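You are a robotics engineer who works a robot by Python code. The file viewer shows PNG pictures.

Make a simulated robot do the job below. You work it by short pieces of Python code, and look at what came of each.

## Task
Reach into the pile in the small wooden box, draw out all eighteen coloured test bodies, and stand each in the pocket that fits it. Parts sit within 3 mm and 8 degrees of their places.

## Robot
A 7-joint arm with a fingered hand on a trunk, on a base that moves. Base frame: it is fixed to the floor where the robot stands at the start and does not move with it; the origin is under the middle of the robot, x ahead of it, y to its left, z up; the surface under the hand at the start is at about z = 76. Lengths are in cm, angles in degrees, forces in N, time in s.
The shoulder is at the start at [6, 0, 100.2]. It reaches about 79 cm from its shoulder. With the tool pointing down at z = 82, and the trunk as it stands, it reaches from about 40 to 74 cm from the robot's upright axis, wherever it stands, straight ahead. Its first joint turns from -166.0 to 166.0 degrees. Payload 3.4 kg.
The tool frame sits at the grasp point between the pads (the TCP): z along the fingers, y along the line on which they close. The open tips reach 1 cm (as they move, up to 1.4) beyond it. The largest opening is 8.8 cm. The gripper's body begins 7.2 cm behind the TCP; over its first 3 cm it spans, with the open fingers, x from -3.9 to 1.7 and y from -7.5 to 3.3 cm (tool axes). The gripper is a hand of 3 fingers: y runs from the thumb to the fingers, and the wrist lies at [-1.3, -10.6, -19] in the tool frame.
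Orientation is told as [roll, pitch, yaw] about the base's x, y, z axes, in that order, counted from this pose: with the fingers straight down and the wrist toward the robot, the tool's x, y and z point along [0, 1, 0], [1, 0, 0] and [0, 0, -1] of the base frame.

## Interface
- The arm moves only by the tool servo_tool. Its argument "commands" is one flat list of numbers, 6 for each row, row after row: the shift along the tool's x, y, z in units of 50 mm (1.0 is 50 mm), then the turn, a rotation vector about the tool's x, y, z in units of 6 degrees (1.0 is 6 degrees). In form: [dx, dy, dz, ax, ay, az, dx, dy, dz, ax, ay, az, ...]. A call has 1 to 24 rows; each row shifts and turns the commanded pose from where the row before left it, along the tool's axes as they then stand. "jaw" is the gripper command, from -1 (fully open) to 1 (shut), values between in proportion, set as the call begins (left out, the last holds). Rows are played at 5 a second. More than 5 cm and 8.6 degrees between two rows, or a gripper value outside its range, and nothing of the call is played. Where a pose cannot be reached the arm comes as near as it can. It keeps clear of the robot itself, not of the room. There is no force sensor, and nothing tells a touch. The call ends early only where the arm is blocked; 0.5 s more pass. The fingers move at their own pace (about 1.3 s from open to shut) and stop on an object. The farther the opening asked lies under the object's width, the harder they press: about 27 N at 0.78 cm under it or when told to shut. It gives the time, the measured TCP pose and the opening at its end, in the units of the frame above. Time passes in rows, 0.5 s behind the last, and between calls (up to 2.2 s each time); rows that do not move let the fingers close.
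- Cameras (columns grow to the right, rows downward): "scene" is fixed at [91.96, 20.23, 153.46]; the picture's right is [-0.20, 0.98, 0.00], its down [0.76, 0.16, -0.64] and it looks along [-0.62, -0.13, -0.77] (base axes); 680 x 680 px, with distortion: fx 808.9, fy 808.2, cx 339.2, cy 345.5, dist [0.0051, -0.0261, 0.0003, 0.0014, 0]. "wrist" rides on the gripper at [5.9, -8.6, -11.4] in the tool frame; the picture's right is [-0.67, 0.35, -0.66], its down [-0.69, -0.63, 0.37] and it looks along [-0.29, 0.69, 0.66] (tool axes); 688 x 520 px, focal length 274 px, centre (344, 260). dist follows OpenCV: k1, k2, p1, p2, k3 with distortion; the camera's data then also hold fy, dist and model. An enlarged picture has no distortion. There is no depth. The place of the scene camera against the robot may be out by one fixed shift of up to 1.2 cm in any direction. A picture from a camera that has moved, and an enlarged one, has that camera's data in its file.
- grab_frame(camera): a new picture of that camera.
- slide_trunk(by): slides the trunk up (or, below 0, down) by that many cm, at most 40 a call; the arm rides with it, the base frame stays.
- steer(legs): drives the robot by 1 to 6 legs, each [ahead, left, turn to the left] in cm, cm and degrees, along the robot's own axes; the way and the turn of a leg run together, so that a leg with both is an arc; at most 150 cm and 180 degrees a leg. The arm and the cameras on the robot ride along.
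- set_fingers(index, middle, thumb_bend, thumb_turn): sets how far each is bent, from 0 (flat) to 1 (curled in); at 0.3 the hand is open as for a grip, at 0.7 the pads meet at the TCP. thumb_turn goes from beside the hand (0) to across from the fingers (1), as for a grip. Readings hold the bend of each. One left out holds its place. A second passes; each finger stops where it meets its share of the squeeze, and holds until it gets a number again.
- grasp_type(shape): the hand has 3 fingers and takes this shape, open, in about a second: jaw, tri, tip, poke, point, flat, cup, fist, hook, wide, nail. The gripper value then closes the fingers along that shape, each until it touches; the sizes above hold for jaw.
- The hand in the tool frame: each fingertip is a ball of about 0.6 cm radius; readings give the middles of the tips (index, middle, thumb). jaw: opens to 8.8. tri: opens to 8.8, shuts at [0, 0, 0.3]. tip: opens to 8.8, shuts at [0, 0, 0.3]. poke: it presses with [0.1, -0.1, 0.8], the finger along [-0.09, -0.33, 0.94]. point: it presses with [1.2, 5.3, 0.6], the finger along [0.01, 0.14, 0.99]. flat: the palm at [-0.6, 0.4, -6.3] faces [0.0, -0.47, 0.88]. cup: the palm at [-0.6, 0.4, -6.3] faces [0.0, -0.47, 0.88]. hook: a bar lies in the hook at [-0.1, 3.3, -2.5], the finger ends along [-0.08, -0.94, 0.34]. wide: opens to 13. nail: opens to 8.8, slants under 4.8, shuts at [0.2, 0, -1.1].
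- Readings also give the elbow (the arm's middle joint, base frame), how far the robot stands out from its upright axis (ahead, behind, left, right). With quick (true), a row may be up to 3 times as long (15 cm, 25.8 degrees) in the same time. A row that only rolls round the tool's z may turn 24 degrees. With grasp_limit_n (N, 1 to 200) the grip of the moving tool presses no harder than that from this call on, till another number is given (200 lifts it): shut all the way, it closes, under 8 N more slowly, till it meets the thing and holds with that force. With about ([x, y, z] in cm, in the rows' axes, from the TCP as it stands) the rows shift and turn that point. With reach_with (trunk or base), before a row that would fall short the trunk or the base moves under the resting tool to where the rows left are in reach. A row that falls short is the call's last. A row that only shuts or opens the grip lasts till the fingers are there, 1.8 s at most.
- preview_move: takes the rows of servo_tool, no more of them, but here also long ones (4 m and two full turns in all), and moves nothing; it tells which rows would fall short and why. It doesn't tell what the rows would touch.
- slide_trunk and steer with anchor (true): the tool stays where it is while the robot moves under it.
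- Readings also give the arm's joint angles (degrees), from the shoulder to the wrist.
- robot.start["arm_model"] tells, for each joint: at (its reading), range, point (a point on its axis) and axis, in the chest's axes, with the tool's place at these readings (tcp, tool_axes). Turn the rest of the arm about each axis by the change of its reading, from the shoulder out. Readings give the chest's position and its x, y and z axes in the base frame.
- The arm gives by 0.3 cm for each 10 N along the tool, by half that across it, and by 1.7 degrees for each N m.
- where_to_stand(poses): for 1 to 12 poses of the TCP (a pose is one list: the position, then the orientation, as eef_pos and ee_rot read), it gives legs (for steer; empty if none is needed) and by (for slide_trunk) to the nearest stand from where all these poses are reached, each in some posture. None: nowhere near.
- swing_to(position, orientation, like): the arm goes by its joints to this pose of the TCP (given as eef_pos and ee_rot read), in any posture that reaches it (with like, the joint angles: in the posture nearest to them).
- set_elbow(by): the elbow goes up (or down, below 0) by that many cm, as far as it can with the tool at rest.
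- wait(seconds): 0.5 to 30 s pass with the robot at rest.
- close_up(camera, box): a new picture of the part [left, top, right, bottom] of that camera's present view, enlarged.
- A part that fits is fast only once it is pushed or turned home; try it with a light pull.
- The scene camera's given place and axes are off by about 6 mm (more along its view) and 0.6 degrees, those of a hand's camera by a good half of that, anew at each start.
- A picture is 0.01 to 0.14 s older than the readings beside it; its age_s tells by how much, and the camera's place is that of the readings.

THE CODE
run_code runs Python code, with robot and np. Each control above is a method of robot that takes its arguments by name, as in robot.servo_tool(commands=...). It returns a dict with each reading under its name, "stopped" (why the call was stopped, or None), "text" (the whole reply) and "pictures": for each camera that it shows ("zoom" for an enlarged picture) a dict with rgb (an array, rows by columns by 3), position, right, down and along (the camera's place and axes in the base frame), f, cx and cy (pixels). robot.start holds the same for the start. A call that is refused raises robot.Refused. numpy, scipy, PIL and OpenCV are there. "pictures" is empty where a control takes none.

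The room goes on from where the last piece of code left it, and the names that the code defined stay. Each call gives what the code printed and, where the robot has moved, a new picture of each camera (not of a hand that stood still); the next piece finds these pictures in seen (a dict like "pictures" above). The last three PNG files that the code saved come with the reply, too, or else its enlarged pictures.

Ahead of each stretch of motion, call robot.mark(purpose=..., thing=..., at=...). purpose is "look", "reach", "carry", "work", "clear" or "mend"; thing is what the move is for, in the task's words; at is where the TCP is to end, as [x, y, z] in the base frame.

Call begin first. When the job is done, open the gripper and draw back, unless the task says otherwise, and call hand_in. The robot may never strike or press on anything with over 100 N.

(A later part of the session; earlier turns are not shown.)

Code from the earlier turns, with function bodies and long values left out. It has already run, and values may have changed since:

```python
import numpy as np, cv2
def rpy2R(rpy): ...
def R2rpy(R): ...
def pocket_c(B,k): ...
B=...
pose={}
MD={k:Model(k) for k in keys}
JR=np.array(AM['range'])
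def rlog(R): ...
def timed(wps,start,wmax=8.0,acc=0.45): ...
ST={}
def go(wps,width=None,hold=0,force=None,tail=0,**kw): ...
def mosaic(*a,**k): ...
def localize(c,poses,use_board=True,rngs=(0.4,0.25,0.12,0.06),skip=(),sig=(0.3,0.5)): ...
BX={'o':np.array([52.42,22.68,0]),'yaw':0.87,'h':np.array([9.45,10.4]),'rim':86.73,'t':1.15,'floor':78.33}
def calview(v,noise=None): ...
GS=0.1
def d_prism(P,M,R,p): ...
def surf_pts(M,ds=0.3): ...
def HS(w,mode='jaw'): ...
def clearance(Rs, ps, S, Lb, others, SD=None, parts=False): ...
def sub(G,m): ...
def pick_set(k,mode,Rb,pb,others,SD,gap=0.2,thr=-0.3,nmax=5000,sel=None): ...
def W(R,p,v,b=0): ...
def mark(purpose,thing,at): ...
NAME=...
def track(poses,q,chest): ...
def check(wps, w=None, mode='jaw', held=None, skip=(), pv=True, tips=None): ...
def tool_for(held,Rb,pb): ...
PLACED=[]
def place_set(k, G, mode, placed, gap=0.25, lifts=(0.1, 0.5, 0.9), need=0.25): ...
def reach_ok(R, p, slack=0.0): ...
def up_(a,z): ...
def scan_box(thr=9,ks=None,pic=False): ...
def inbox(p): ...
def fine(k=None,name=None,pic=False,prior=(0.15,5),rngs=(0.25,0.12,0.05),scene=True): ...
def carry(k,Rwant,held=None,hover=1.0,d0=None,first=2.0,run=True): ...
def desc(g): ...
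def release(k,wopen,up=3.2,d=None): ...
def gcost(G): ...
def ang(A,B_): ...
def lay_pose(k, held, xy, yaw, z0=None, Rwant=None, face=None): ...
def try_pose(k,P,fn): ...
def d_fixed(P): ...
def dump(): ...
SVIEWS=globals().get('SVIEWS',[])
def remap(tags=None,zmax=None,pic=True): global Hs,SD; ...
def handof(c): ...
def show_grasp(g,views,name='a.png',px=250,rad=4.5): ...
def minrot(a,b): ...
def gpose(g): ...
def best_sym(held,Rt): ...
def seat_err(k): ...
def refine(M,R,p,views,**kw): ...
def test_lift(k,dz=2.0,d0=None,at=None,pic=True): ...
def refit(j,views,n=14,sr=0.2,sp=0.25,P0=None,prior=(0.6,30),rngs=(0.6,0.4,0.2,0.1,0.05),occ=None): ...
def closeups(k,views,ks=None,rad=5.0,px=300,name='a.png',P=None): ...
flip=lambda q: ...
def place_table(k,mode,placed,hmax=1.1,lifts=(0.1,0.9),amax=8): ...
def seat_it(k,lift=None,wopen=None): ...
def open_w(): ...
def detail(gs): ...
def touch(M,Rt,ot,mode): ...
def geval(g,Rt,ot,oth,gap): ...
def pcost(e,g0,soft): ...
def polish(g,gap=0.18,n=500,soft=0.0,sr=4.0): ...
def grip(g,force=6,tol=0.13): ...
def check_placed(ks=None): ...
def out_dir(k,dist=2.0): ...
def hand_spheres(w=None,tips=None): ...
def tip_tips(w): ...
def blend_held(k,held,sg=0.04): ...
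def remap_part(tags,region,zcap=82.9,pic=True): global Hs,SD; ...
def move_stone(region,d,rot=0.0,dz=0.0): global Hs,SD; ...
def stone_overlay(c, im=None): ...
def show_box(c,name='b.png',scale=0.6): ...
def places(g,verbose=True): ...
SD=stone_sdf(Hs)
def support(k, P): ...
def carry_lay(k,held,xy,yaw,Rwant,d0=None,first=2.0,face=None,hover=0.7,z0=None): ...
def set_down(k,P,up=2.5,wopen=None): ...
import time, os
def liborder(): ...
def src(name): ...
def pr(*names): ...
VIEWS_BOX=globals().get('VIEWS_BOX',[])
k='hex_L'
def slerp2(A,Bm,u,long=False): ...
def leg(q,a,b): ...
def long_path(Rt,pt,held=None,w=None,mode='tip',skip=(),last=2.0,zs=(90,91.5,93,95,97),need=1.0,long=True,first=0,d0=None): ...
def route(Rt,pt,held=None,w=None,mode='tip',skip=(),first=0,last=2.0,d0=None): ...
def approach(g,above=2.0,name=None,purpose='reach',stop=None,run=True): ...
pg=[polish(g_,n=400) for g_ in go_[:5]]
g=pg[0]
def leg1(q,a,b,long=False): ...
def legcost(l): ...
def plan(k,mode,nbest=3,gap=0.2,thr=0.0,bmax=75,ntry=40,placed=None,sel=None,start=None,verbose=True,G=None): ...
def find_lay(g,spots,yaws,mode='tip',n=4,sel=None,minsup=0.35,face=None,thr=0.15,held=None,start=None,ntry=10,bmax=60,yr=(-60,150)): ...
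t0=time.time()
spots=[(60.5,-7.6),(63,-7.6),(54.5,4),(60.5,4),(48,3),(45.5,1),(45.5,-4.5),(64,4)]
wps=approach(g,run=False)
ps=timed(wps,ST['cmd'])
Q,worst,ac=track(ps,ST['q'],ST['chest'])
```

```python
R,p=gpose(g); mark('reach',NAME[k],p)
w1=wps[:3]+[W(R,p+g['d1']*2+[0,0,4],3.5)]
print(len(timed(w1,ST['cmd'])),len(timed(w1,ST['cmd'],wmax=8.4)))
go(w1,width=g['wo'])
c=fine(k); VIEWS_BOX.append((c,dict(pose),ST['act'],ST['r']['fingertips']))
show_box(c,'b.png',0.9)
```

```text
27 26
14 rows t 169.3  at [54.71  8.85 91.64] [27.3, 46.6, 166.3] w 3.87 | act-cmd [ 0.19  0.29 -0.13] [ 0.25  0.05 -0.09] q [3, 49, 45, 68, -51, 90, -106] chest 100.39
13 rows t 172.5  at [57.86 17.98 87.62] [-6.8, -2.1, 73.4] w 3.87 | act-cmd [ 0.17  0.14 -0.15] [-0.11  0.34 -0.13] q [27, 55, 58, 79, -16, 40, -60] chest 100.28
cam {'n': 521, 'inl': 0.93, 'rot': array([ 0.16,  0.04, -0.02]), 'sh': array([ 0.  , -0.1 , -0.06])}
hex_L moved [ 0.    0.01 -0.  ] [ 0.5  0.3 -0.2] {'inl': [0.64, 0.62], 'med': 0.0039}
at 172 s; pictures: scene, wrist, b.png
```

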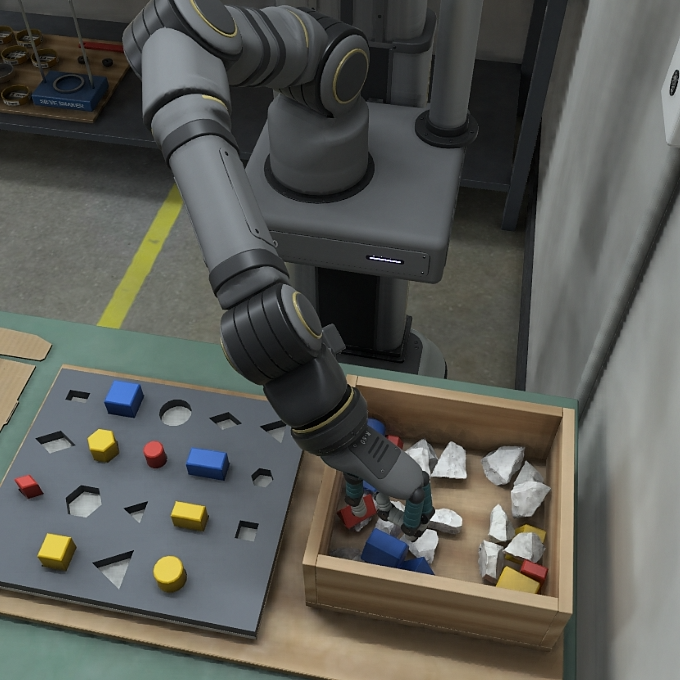

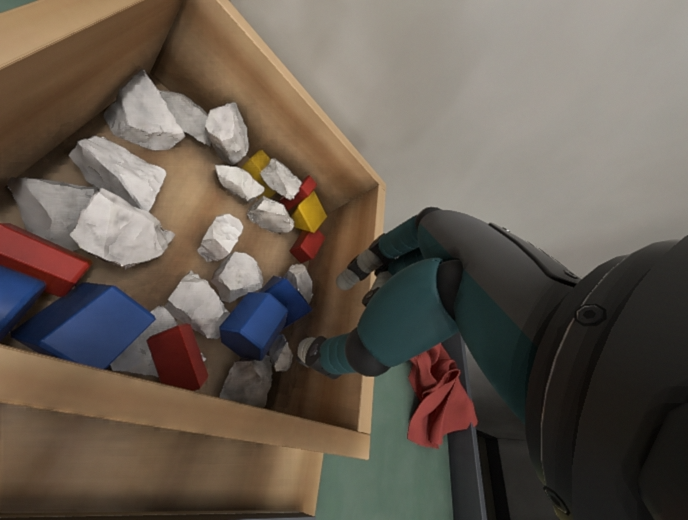

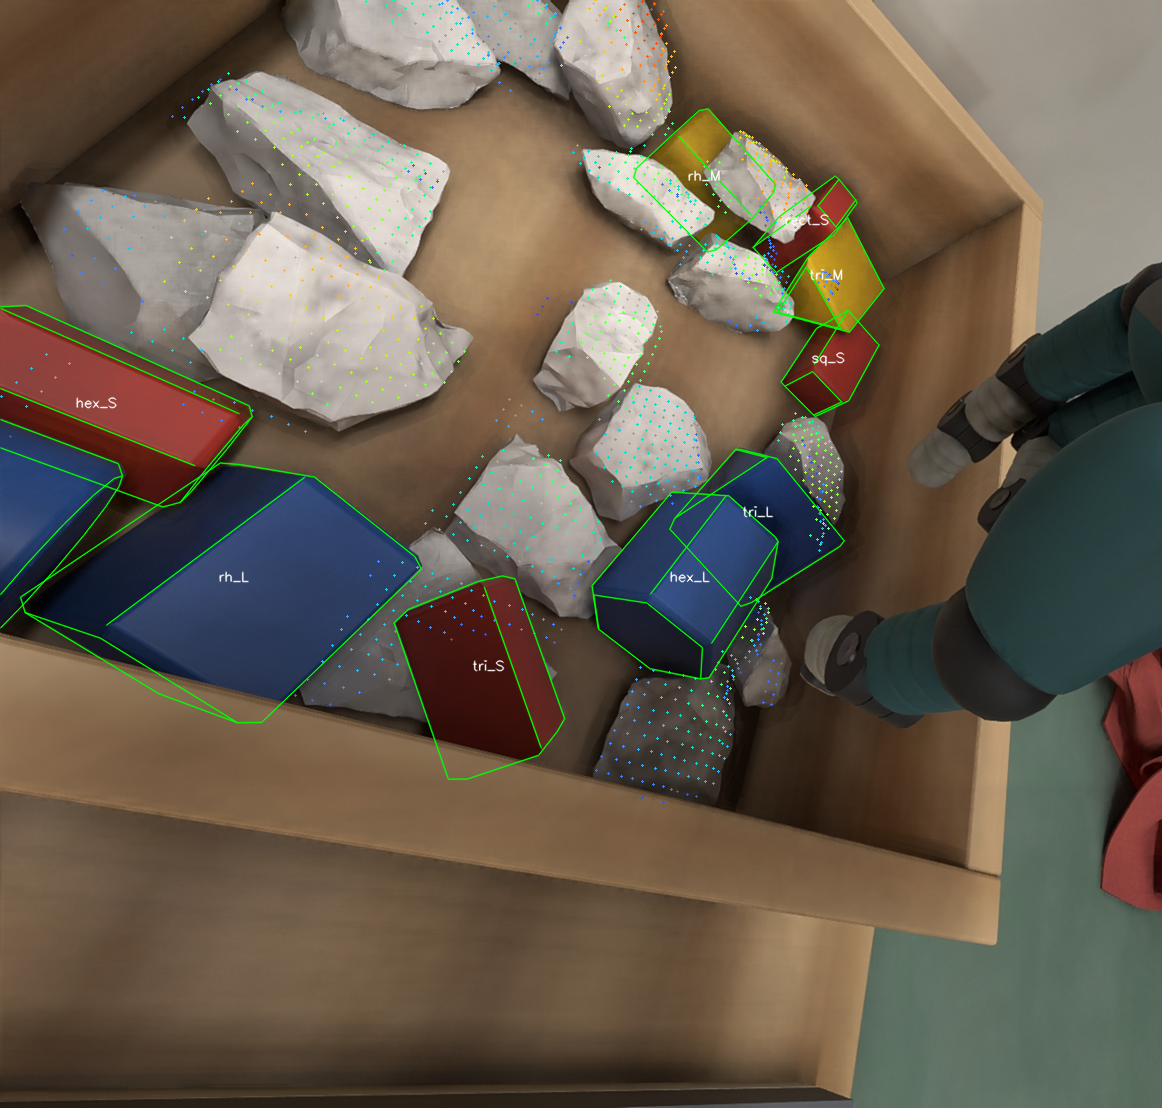

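```python
pr('add_sview','handof','remap','remap_part','localize','wcorr')
v=mosaic('wrist',[0,50,400,420],4.0); v['state']=dict(ST['r']); v['cmdpose']=ST['cmd']
cfull,x,info=localize(calview(v),dict(pose),rngs=(0.2,0.1,0.05),skip=tuple(PLACED),sig=(0.1,0.15)); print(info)
VIEWS_BOX[-1]=(cfull,dict(pose),ST['act'],ST['r']['fingertips'])
```

```text
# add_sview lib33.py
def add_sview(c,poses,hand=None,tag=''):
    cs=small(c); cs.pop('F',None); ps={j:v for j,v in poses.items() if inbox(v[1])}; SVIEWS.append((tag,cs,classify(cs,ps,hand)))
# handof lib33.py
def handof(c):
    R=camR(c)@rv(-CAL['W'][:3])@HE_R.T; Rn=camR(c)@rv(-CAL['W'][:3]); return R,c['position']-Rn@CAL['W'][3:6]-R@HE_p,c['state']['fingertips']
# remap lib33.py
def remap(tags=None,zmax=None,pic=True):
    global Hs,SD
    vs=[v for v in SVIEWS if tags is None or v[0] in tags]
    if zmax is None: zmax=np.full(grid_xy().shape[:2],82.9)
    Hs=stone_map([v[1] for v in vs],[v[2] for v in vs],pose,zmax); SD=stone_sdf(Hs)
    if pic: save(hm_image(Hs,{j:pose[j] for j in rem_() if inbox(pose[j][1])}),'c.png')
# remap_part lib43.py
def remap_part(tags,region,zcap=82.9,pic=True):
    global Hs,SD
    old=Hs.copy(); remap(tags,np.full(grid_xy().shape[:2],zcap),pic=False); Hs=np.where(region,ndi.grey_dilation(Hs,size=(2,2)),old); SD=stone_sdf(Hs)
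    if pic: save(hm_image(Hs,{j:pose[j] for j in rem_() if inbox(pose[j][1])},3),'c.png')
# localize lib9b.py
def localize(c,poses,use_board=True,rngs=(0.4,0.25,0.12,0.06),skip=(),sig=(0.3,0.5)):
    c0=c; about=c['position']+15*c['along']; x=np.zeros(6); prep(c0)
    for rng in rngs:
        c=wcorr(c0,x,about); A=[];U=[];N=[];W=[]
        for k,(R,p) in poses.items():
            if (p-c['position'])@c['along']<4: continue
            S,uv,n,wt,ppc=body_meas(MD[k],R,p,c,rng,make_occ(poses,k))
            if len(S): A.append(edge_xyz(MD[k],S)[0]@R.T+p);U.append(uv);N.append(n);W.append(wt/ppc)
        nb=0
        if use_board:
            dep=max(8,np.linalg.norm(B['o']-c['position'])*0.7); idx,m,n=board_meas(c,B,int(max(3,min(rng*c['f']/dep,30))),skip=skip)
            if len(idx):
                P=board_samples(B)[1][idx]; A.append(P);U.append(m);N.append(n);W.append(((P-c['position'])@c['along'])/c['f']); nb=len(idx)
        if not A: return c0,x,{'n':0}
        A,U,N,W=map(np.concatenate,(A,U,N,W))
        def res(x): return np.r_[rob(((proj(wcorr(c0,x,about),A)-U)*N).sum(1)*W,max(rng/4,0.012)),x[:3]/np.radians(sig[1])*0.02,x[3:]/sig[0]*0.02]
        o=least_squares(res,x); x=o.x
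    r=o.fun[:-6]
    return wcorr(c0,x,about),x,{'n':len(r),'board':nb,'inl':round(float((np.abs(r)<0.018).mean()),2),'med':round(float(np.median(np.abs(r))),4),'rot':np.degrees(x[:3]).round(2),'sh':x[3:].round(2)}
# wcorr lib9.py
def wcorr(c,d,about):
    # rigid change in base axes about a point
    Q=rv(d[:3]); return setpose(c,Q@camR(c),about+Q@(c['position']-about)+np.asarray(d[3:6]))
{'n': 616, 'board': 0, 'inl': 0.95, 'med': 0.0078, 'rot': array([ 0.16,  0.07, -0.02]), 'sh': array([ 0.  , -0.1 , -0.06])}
at 172 s; pictures: none, as the robot has not moved
```

```python
g=polish(g,n=400); R,p=gpose(g)
wps=[W(R,p+g['d1']*2,2.0,1.0),W(R,p+g['d1']*1.2,1.0)]; print(check(wps,w=g['wo'],mode='tip',pv=False)); go(wps,width=g['wo'])
fine(k,pic=True)
```

```text
polished: room [ 0.86 -0.05  0.98] al 2 mg 0.40 w 3.58 open 3.95 ecc 0.01 turned 0 [-6. -3. 73.]
rows 4 hand: fixed 0.96@92% bodies 0.36@92% stones 1.73@92% | ik 0.02 arm 3.9 q [27, 59, 56, 82, -18, 34, -62]
rows 4 hand: fixed 0.96@92% bodies 0.36@92% stones 1.73@92% | ik 0.02 arm 3.9 q [27, 59, 56, 82, -18, 34, -62]
4 rows t 173.7  at [57.87 17.73 82.62] [-6.7, -2.6, 73.5] w 3.87 | act-cmd [ 0.25 -0.05 -0.2 ] [-0.31  0.17  0.23] q [27, 60, 56, 81, -18, 34, -62] chest 100.28
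cam {'n': 444, 'inl': 0.89, 'rot': array([ 0.2,  0. , -0.1]), 'sh': array([-0.07,  0.12,  0.05])}
hex_L moved [0.   0.   0.01] [0.1 0.2 0.1] {'inl': [0.53, 0.32], 'med': 0.0042}
at 174 s; pictures: scene, wrist, a.png
```

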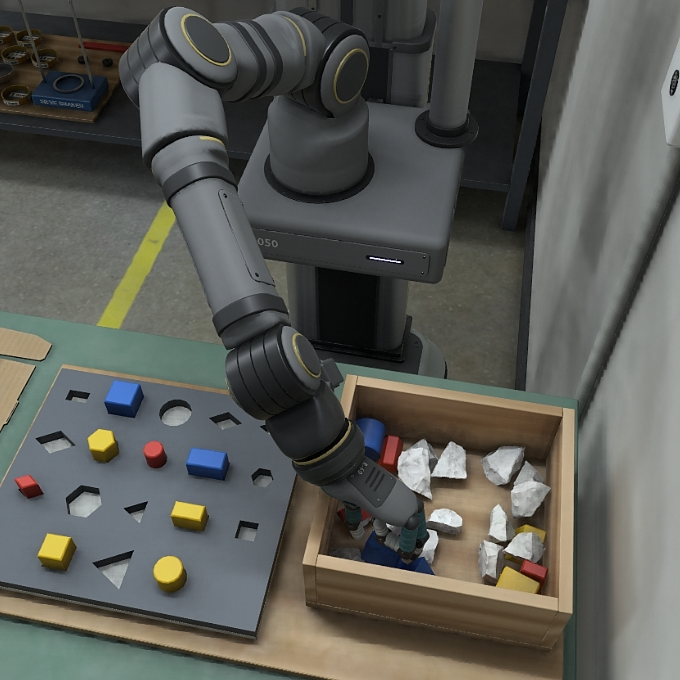

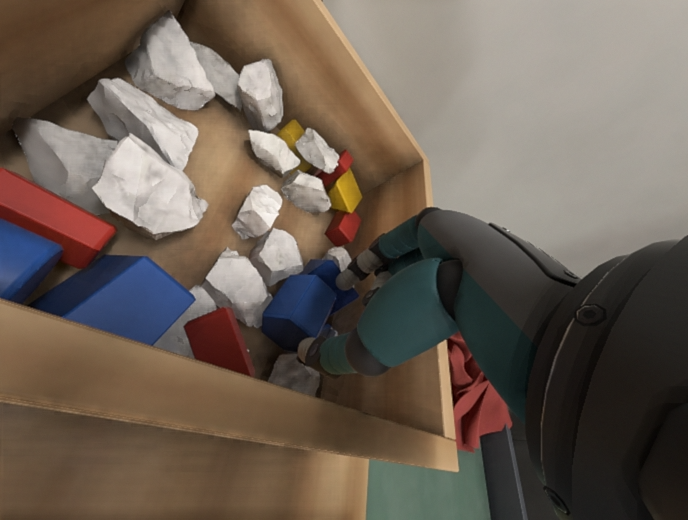

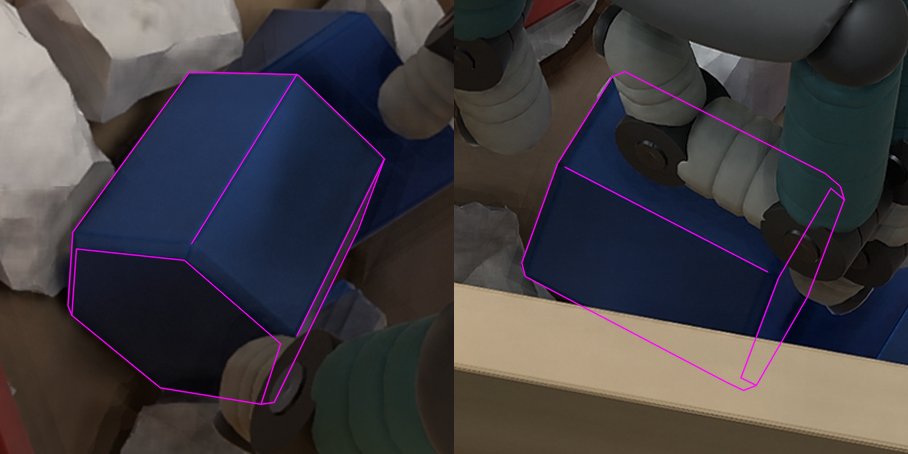

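```python
VIEWS_BOX.append((ST['wview'],dict(pose),ST['act'],ST['r']['fingertips']))
grip(g,force=10)
held=test_lift(k,2.0,at=[48,0,82.4])
```

```text
room [ 0.85 -0.05  0.98]
2 rows t 174.7  at [57.75 17.89 81.42] [-6.5, -3.0, 73.0] w 3.87 | act-cmd [ 0.12  0.07 -0.15] [-0.01 -0.29 -0.19] q [27, 61, 55, 81, -18, 33, -62] chest 100.28
cam {'n': 424, 'inl': 0.88, 'rot': array([-0.01,  0.14, -0.14]), 'sh': array([ 0.03,  0.  , -0.04])}
hex_L moved [-0.01  0.   -0.  ] [ 0.2  0.2 -0.1] {'inl': [0.69, 0.26], 'med': 0.0037}
reached (tool axes) [ 0.04 -0.01  0.02]
1 rows t 175.8  at [57.75 17.93 81.41] [-6.5, -3.0, 73.1] w 2.95 | act-cmd [ 0.12  0.12 -0.16] [ 0.01 -0.3  -0.17] q [27, 61, 55, 81, -18, 33, -62] chest 100.28
planned 3.58 [[0.03, 1.98, 0.28], [-0.73, -0.29, -4.34], [0.02, -2.32, 0.2]]
cam {'n': 425, 'inl': 0.87, 'rot': array([-0.06,  0.16, -0.15]), 'sh': array([ 0.03, -0.04, -0.03])}
hex_L moved [-0.11 -0.08  0.05] [ 0.5 -1.  -0.8] {'inl': [0.68, 0.32], 'med': 0.0042}
3 rows t 176.9  at [57.8  18.03 83.45] [-6.1, -2.7, 72.9] w 2.99 | act-cmd [ 0.17  0.22 -0.12] [-0.11  0.18 -0.24] q [27, 59, 56, 80, -17, 35, -61] chest 100.28
[[-0.05, 2.0, 0.27], [-0.63, -0.17, -4.87], [0.02, -2.32, 0.2]]
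cam {'n': 429, 'inl': 0.91, 'rot': array([ 0.18, -0.07, -0.02]), 'sh': array([ 0.02, -0.03, -0.08])}
hex_L moved [-0.04 -0.11 -0.02] [-1.2  0.7  0. ] {'inl': [0.4, 0.39], 'med': 0.0078}
slip [ 0.02 -0.1  -0.07] [ 1.5  0.3 -0.2]
at 177 s; pictures: scene, wrist, a.png
```

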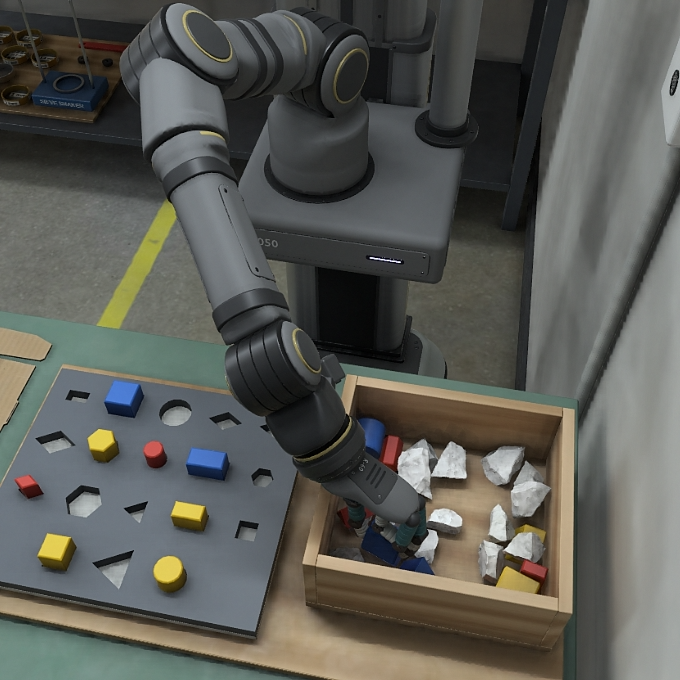

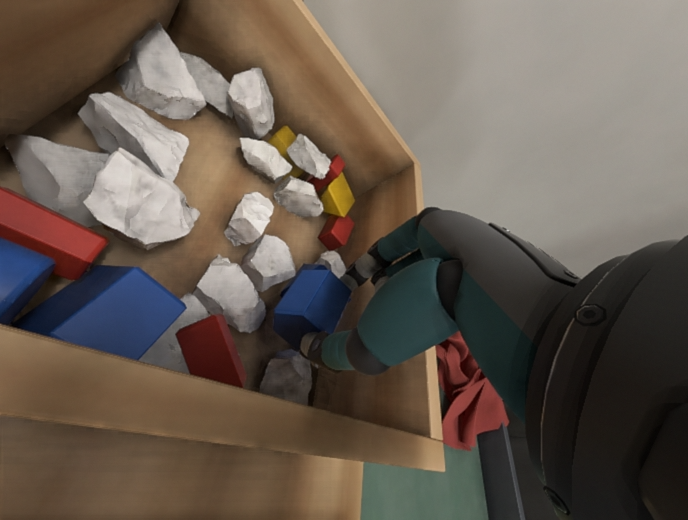

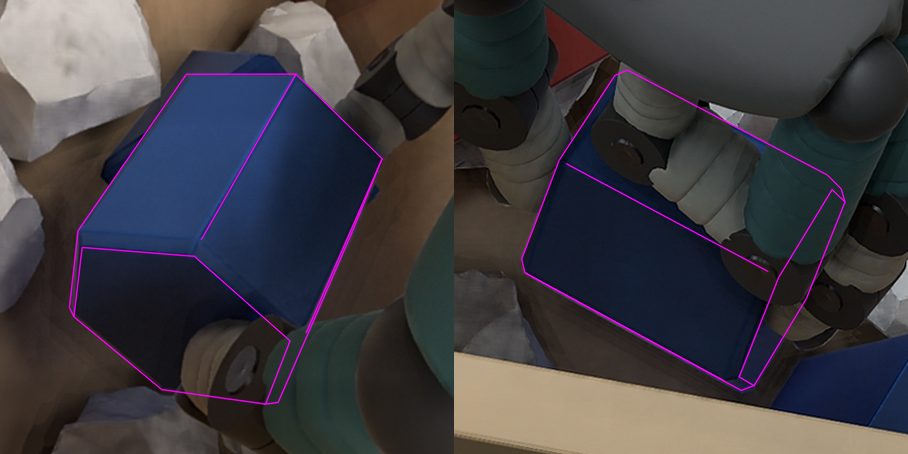

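```python
VIEWS_BOX.append((ST['wview'],dict(pose),ST['act'],ST['r']['fingertips']))
spots=[(54.5,4),(51.5,3),(48,3),(45.5,1),(45.5,-4.5),(46,-7),(57,4.5)]
lays=find_lay(g,spots,[30,45,60,75,90,105,120],n=8,yr=(20,150),held=held,start=(ST['q'],ST['act']))
```

```text
[48  3] 45 lay [ 1. -3. 46.] total 0.81 hex_L tip cost 0.05 cl 0.40 al 0 cv 0 mg 0.60/0.50 beta 55 h 0.75 w 3.29 lift 0.1 pick [-35  30 135] place [55  0  1]
      [  72.   59.   77.  119.  -45.   41. -130.] [ 64.  79.  52.  64.  15.  52. -37.]
[45.5 -4.5] 90 lay [ 1. -3. 91.] total 0.83 hex_L tip cost 0.21 cl 0.24 al 1 cv 0 mg 0.60/0.35 beta -35 h 0.75 w 3.29 lift 0.1 pick [ 55  30 180] place [-35   0 121]
      [ 16.  58.  45.  90. -62.  97. -98.] [  53.   86.   73.   44.  -26.   88. -149.]
[54.5  4. ] 105 lay [  1.  -3. 106.] total 0.94 hex_L tip cost 0.18 cl 0.21 al 0 cv 0 mg 1.25/0.50 beta -40 h 1.40 w 3.29 lift 0.1 pick [50 30 15] place [-40   0 -59]
      [39. 66. 44. 69.  2. 59. -3.] [ -3.  76.  -3.  34. -48.  86.  58.]
[45.5 -4.5] 105 lay [  1.  -3. 106.] total 0.95 hex_L tip cost 0.28 cl 0.24 al 1 cv 0 mg 0.60/0.35 beta -35 h 0.75 w 3.29 lift 0.1 pick [  55   30 -165] place [-35   0 121]
      [  20.   53.   48.  103.  -71.   91. -102.] [  53.   86.   73.   44.  -26.   88. -149.]
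[45.5 -4.5] 120 lay [  1.  -3. 121.] total 1.02 hex_L tip cost 0.29 cl 0.27 al 1 cv 0 mg 0.90/0.35 beta -30 h 1.05 w 3.29 lift 0.1 pick [  60   30 -150] place [-30   0 121]
      [  21.   50.   48.  113.  -81.   88. -102.] [  48.   86.   71.   38.  -27.   91. -146.]
[45.5 -4.5] 30 lay [ 1. -3. 31.] total 1.03 hex_L tip cost 0.04 cl 0.41 al 0 cv 0 mg 0.60/0.65 beta 50 h 0.75 w 3.29 lift 0.1 pick [-40 -30 120] place [50  0  1]
      [  83.   98.   79.   87.  -19.   80. -135.] [ 65.  77.  55.  68.   9.  48. -35.]
[54.5  4. ] 75 lay [ 1. -3. 76.] total 1.07 hex_L tip cost 0.45 cl 0.29 al 0 cv 0 mg 0.60/0.50 beta 55 h 0.75 w 3.29 lift 0.1 pick [-35  30 -15] place [55  0  1]
      [-10.  56.  11.  61. -41.  73.  28.] [ 63.  78.  50.  64.  17.  52. -38.]
[54.5  4. ] 60 lay [ 1. -3. 61.] total 1.09 hex_L tip cost 0.51 cl 0.23 al 0 cv 0 mg 0.60/0.50 beta 50 h 0.75 w 3.29 lift 0.1 pick [-40  30 -30] place [50  0  1]
      [-14.  67.   6.  43. -36.  87.  31.] [ 62.  74.  48.  67.  18.  49. -40.]
at 177 s; pictures: none, as the robot has not moved
```

```python
o=lays[0]
P=carry_lay(k,held,o[4],o[5],o[2][0],first=0)
```

```text
path height 91 room 1.38
rows 9 hand: fixed 1.32@0% bodies 1.43@0% stones 2.53@0% | body (after 4 cm): [0.95 1.89 4.6 ] | ik 0.00 arm 3.9 q [66, 43, 63, 117, -5, 20, -59] | every row is in reach
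9 rows t 179.4  at [48.53  2.33 82.72] [1.1, -3.3, 46.2] w 2.99 | act-cmd [ 0.1  -0.09 -0.26] [-0.16  0.18 -0.06] q [65, 43, 62, 116, -5, 20, -59] chest 100.28
cam {'n': 203, 'inl': 0.9, 'rot': array([-0.14,  0.03, -0.09]), 'sh': array([0.05, 0.19, 0.02])} body {'inl': [0.84, 0.44], 'med': 0.0033}
off [-0.   -0.13  0.67] [-1.  -1.8 -0.4]
at 179 s; pictures: scene, wrist, a.png
```

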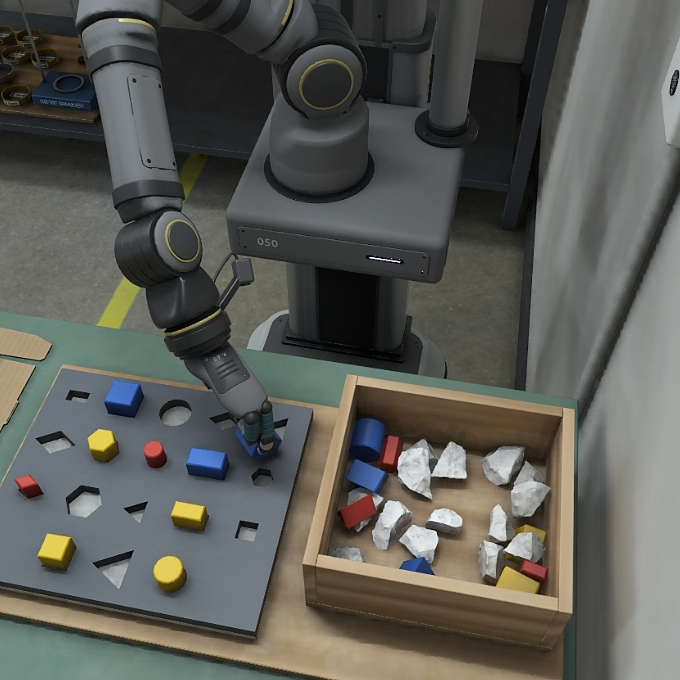

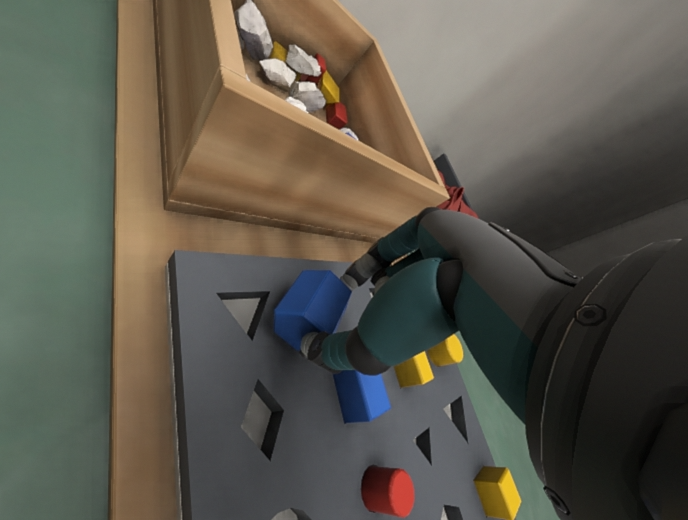

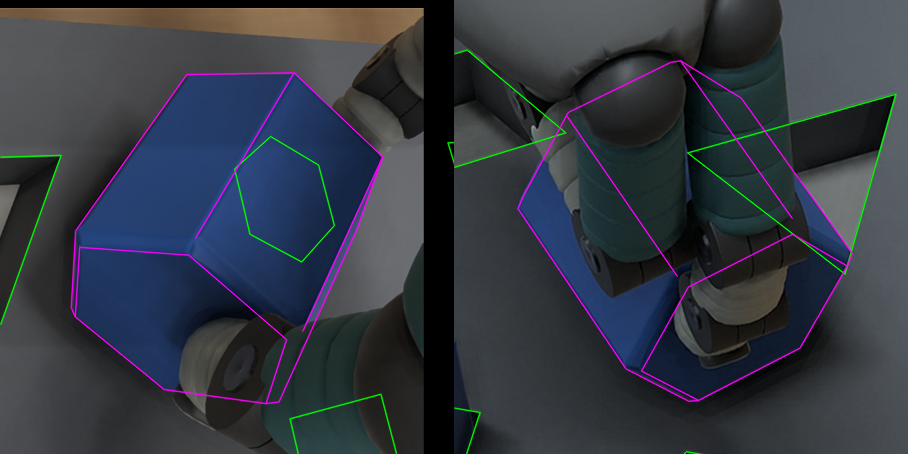

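```python
set_down(k,P,up=2.2,wopen=4.3)
fine(k)
SEL=lambda G:(G['al']<13)&(G['ml']>0.25)
gs=plan(k,'tip',gap=0.25,thr=0.15,nbest=4,ntry=20,bmax=60,sel=SEL)
g=gs[0]; wps=approach(g,run=False)
```

```text
2 rows t 180.4  at [48.46  2.55 82.08] [3.1, -2.9, 46.7] w 2.96 | act-cmd [-0.02  0.01 -0.18] [0.04 0.04 0.21] q [63, 45, 61, 114, -5, 22, -59] chest 100.28
rows 2 hand: fixed 1.78@0% bodies 2.88@0% stones 7.56@0% | ik 0.02 arm 4.4 q [66, 42, 64, 114, -3, 25, -58]
4 rows t 182.5  at [48.49  2.66 84.39] [3.0, -2.9, 46.8] w 4.25 | act-cmd [ 0.02  0.12 -0.06] [-0.11 -0.03  0.11] q [65, 42, 64, 114, -4, 25, -58] chest 100.28
cam {'n': 291, 'inl': 0.85, 'rot': array([ 0.03, -0.01, -0.05]), 'sh': array([ 0.08, -0.02, -0.14])}
hex_L moved [-0.03 -0.1   0.  ] [-0.3 -0.2  3. ] {'inl': [0.7, 0.47], 'med': 0.0054}
hex_L tip cost 0.39 cl 0.30 al 0 cv 0 mg 0.90/0.50 beta 50 h 1.05 w 3.29 lift 0.1 pick [-40  30 138] place [50  0  1]
      [  75.   65.   78.  119.  -47.   42. -138.] [ 64.  76.  51.  67.  13.  48. -38.]
hex_L tip cost 0.46 cl 0.34 al 10 cv 0 mg 0.90/0.50 beta 40 h 1.05 w 3.32 lift 0.1 pick [-50  23 138] place [40  0 -7]
      [  80.   82.   81.  114.  -46.   51. -149.] [ 66.  65.  49.  83.  15.  30. -36.]
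hex_L tip cost 0.55 cl 0.26 al 1 cv 0 mg 0.90/0.35 beta 40 h 1.05 w 3.29 lift 0.1 pick [-50  30 -42] place [40  0  1]
      [-12.  58.   8.  63. -39.  89.  43.] [ 63.  68.  48.  74.  12.  41. -39.]
hex_L tip cost 1.04 cl 0.37 al 1 cv 0 mg 0.60/0.35 beta 50 h 0.75 w 3.29 lift 0.5 pick [-40  30 138] place [  50    0 -119]
      [  76.   65.   79.  119.  -47.   42. -138.] [  29.   60.   44.   95. -106.   85. -161.]
low path 0.5 room 1.16
rows 16 hand: fixed 2.12@98% bodies 0.83@0% stones 8.15@75% | ik 0.02 arm 4.4 q [77, 63, 82, 121, -45, 43, -137] | every row is in reach
at 183 s; pictures: scene, wrist
```

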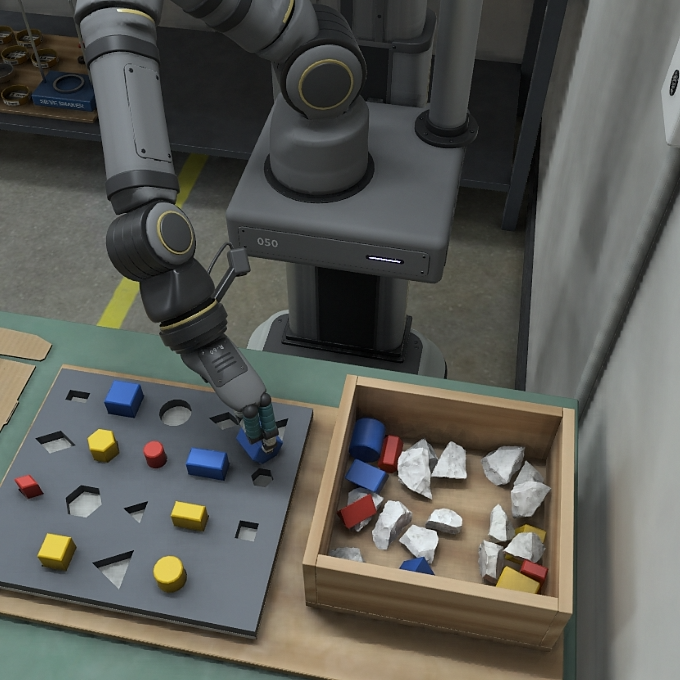

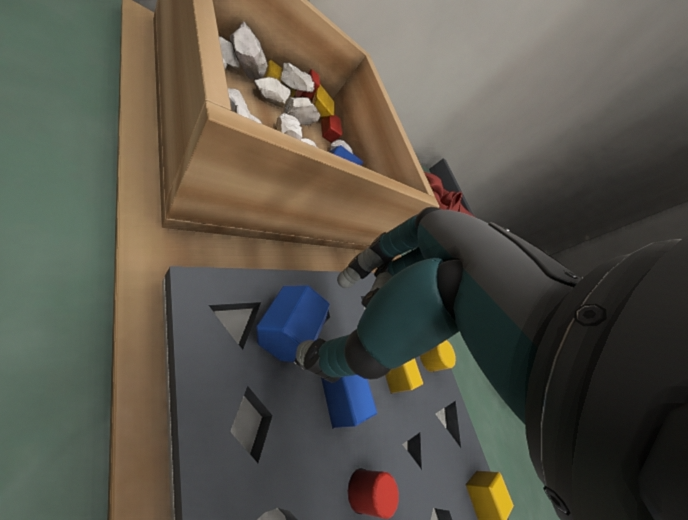

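```python
approach(g)
fine(k,pic=True)
print(clearance(g['R'][None],g['p'][None],*HS(g['wo'],'tip'),{j:pose[j] for j in pose if j!=k},SD,parts=True).round(2))
```

```text
low path 0.5 room 1.16
rows 16 hand: fixed 2.12@98% bodies 0.83@0% stones 8.15@75% | ik 0.02 arm 4.4 q [77, 63, 82, 121, -45, 43, -137] | every row is in reach
16 rows t 186.2  at [46.44  3.14 83.4 ] [-39.9, 30.4, 138.0] w 3.68 | act-cmd [ 0.16  0.12 -0.02] [ 0.13 -0.09 -0.05] q [76, 62, 81, 121, -43, 42, -138] chest 100.28
cam {'n': 235, 'inl': 0.93, 'rot': array([ 0.  ,  0.05, -0.01]), 'sh': array([-0.18,  0.01, -0.04])}
hex_L moved [-0.01  0.01 -0.  ] [-0.3  0.6  0.7] {'inl': [0.79, 0.86], 'med': 0.0062}
[[0.3  1.38 8.13]]
at 186 s; pictures: scene, wrist, a.png
```

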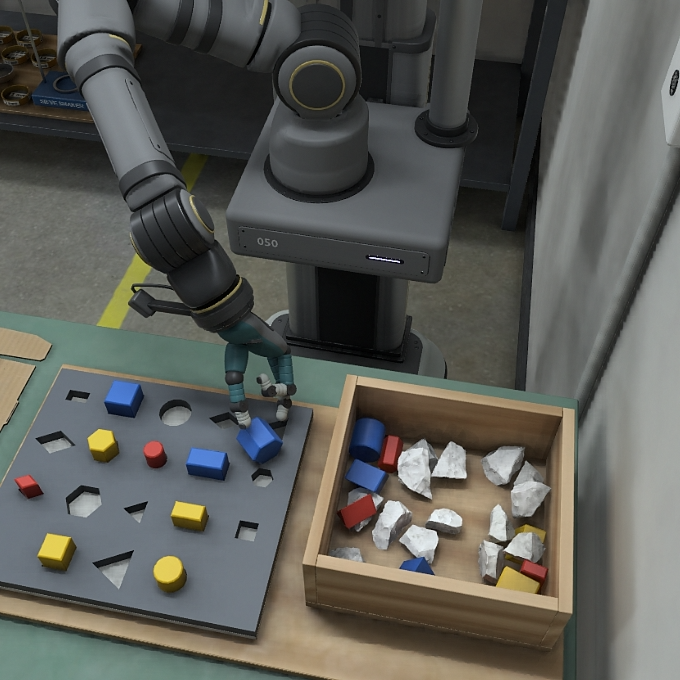

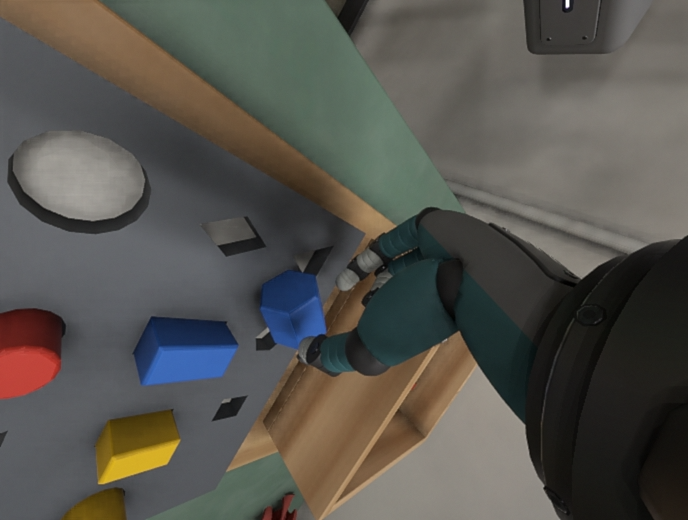

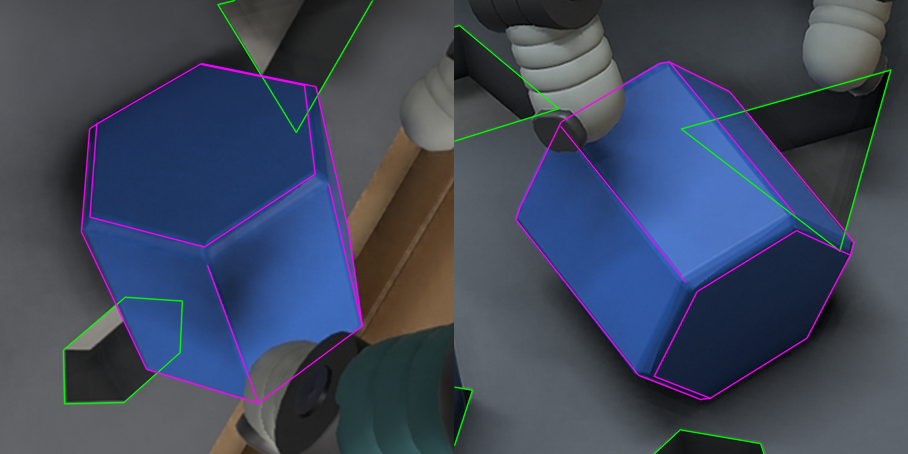

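```python
grip(g,force=9)
fine(k,prior=(0.3,12))
held=carry(k,g['Rp'])
```

```text
room [0.34 1.38 8.16]
3 rows t 187.4  at [47.34  2.43 81.41] [-38.9, 30.3, 139.3] w 3.68 | act-cmd [ 0.19  0.1  -0.15] [-0.11  0.03  0.06] q [73, 64, 77, 118, -44, 43, -140] chest 100.28
cam {'n': 219, 'inl': 0.88, 'rot': array([ 0.05, -0.04,  0.02]), 'sh': array([-0.26,  0.15, -0.09])}
hex_L moved [ 0.01 -0.    0.  ] [ 0.8 -0.7 -0.8] {'inl': [0.55, 0.89], 'med': 0.0041}
reached (tool axes) [0.   0.18 0.1 ]
1 rows t 188.7  at [47.33  2.43 81.41] [-38.9, 30.3, 139.3] w 2.97 | act-cmd [ 0.18  0.1  -0.15] [-0.11  0.05  0.04] q [73, 64, 77, 118, -44, 43, -140] chest 100.28
planned 3.29 [[0.13, 1.99, 0.33], [-0.75, -0.33, -4.54], [0.01, -1.97, 0.2]]
cam {'n': 221, 'inl': 0.9, 'rot': array([ 0.09, -0.01, -0.  ]), 'sh': array([-0.23,  0.14, -0.09])}
hex_L moved [-0.16  0.08  0.02] [-0.4 -0.7 -0.7] {'inl': [0.49, 0.82], 'med': 0.0049}
path height 88 room 2.12
rows 25 hand: fixed 0.09@0% bodies 1.67@0% stones 8.37@0% | body (after 4 cm): [1.27 2.11 9.  ] | ik 0.03 arm 4.2 q [65, 72, 52, 70, 17, 48, -39] | every row is in reach
13 rows t 192.7  at [52.52 -5.45 88.08] [-5.4, -18.9, 75.8] w 2.96 | act-cmd [ 0.18  0.16 -0.15] [-0.03 -0.16  0.12] q [71, 69, 73, 85, -8, 60, -93] chest 100.28
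12 rows t 195.6  at [ 57.97 -13.71  82.93] [50.3, -2.2, -0.1] w 2.96 | act-cmd [ 0.11  0.31 -0.16] [-0.06 -0.17 -0.07] q [66, 74, 54, 71, 14, 46, -38] chest 100.27
[[0.04, 2.03, 0.29], [-0.67, -0.19, -4.91], [0.01, -1.97, 0.2]]
cam {'n': 406, 'inl': 0.88, 'rot': array([-0.04,  0.23, -0.01]), 'sh': array([-0.09, -0.16, -0.14])} body {'inl': [0.49, 0.86], 'med': 0.0028}
off seat [array([ 0.1 , -0.06,  2.32]), array([ 1.43, -0.21, -0.22])]
at 196 s; pictures: scene, wrist, a.png
```

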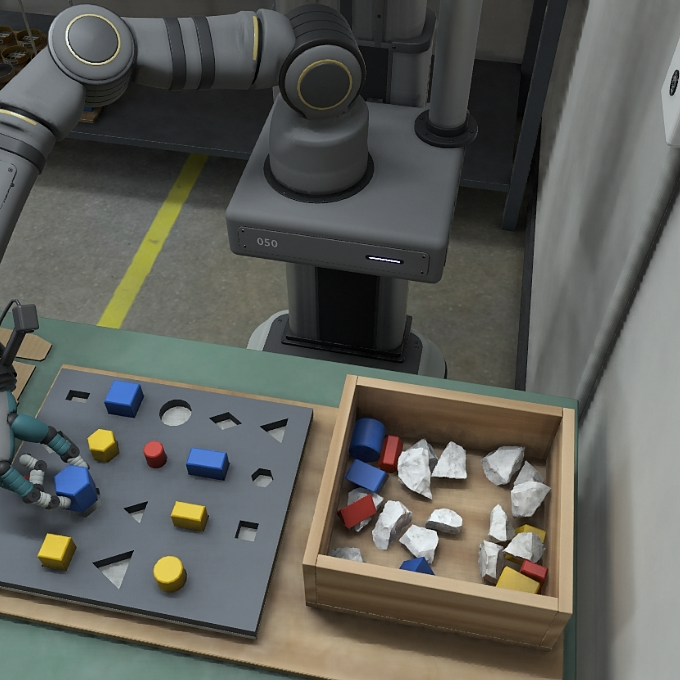

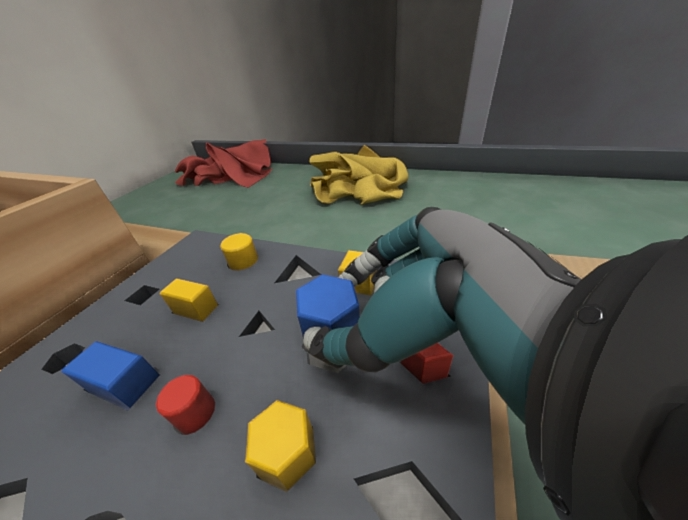

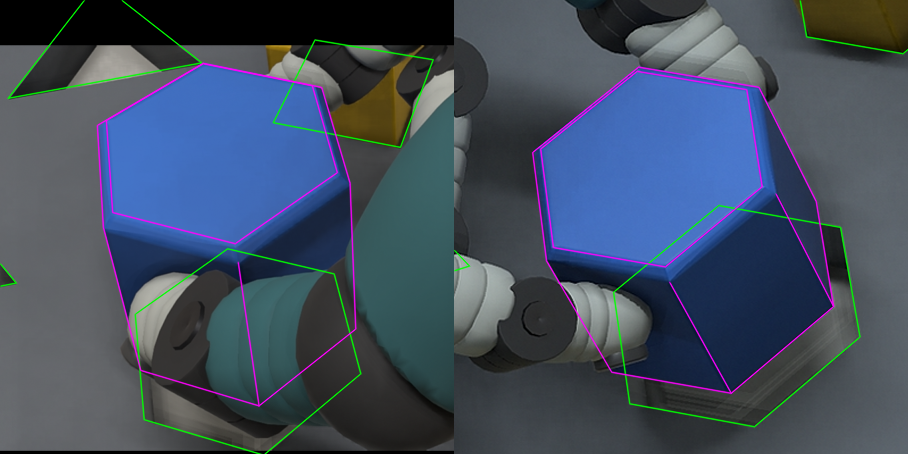

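```python
seat_it(k)
c=scan_box(pic=True)
```

```text
lift 0.1 room 0.63
error before [ 0.1  -0.06  2.32] [ 1.4 -0.2 -0.2]
4 rows t 196.8  at [ 57.66 -13.74  80.72] [49.1, -1.9, 0.4] w 2.96 | act-cmd [-0.1   0.2  -0.17] [ 0.2  -0.04  0.25] q [65, 76, 53, 70, 13, 46, -40] chest 100.27
cam {'n': 358, 'inl': 0.88, 'rot': array([ 0.08,  0.23, -0.03]), 'sh': array([ 0.08, -0.12, -0.15])} body {'inl': [0.5, 0.52], 'med': 0.003}
left [-0.05 -0.05  0.08] [ 0.9 -0.6  0.2]
IN 9
moved: [('tri_L', 0.04), ('sq_S', 'hidden?')]
at 197 s; pictures: scene, wrist, b.png
```

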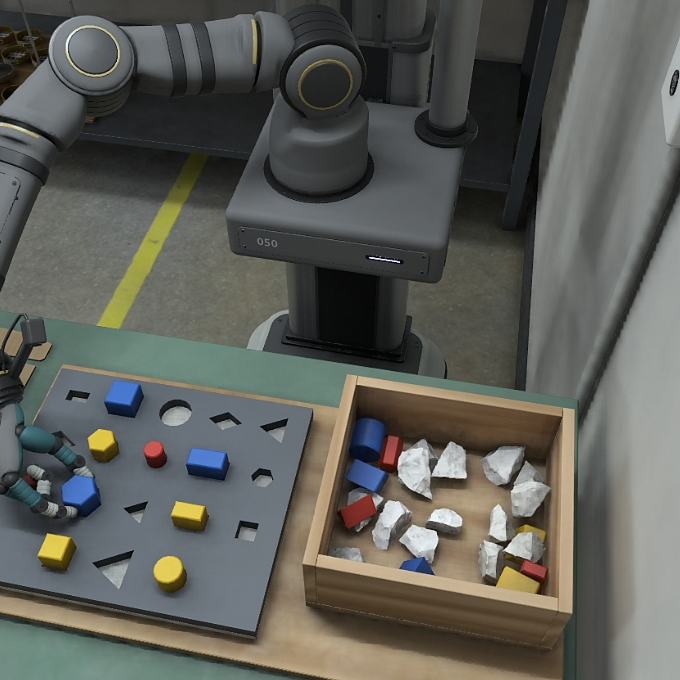

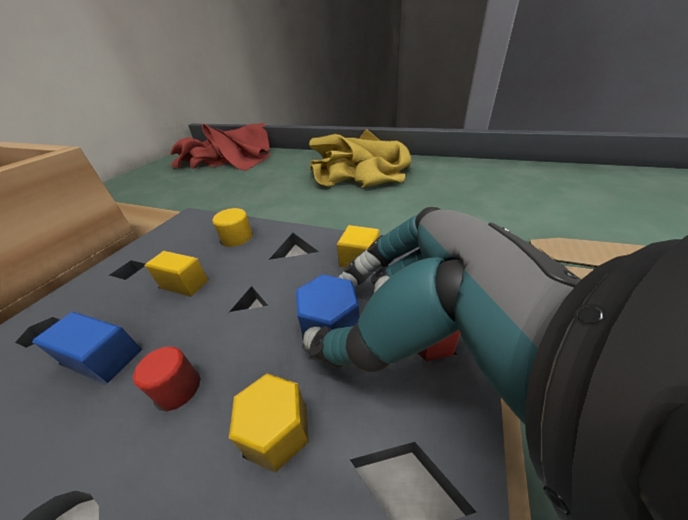

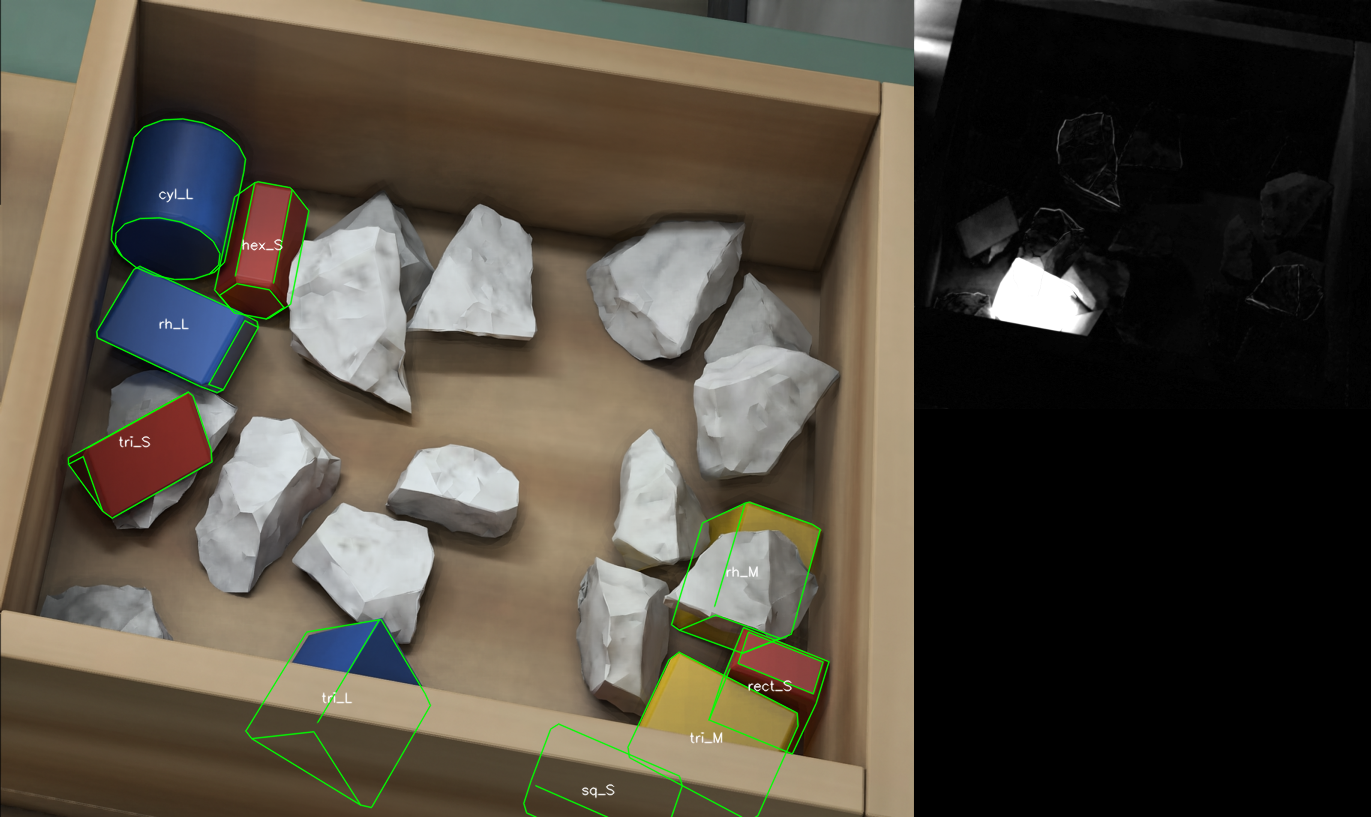

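```python
pr('stone_map','classify','small','grid_xy','grid_axes','stone_overlay')
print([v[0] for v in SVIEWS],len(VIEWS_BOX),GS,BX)
```

```text
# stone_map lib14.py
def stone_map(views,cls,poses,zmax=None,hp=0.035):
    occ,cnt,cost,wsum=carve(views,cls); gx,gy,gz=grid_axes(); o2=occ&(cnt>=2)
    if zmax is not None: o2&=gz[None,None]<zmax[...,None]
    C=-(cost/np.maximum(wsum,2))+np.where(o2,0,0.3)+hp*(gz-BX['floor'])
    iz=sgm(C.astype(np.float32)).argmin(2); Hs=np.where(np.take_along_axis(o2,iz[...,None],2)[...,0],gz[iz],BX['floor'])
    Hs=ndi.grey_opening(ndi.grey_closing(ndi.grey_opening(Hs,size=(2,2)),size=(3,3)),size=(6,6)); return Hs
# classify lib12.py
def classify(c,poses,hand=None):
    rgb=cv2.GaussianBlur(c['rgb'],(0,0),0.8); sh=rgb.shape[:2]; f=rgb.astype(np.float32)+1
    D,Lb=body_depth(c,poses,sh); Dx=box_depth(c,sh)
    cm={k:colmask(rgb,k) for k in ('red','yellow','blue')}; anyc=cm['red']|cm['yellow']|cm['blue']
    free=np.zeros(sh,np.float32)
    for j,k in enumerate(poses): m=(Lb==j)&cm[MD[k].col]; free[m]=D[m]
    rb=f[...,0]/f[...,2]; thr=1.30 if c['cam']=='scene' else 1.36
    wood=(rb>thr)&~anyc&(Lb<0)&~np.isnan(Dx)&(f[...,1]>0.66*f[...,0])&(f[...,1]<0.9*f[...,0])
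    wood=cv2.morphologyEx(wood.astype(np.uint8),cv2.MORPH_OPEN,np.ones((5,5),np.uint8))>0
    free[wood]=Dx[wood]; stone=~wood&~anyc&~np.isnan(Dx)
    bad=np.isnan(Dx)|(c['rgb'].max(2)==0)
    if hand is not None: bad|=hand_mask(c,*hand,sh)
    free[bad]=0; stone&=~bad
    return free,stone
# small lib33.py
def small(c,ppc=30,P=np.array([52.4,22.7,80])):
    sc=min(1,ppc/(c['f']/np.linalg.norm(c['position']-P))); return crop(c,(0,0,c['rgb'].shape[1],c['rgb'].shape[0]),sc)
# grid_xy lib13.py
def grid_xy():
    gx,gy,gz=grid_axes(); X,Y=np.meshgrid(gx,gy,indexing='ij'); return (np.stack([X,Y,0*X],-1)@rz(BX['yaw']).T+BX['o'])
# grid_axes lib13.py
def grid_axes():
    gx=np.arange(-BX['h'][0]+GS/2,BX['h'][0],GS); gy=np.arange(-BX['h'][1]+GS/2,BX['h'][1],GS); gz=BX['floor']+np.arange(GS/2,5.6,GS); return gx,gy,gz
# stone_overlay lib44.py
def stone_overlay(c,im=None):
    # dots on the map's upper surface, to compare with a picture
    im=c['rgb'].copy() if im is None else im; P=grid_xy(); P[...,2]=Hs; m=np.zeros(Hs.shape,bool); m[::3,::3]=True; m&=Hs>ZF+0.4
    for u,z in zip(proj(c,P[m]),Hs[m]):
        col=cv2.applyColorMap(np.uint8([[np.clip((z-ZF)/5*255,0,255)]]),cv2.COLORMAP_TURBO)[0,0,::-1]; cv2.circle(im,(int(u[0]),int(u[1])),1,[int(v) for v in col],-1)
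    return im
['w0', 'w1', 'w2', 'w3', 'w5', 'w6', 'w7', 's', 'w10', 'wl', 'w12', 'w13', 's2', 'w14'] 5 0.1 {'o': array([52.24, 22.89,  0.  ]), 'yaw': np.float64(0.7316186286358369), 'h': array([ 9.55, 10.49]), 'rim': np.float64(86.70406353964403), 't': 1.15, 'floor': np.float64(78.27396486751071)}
at 197 s; pictures: none, as the robot has not moved
```

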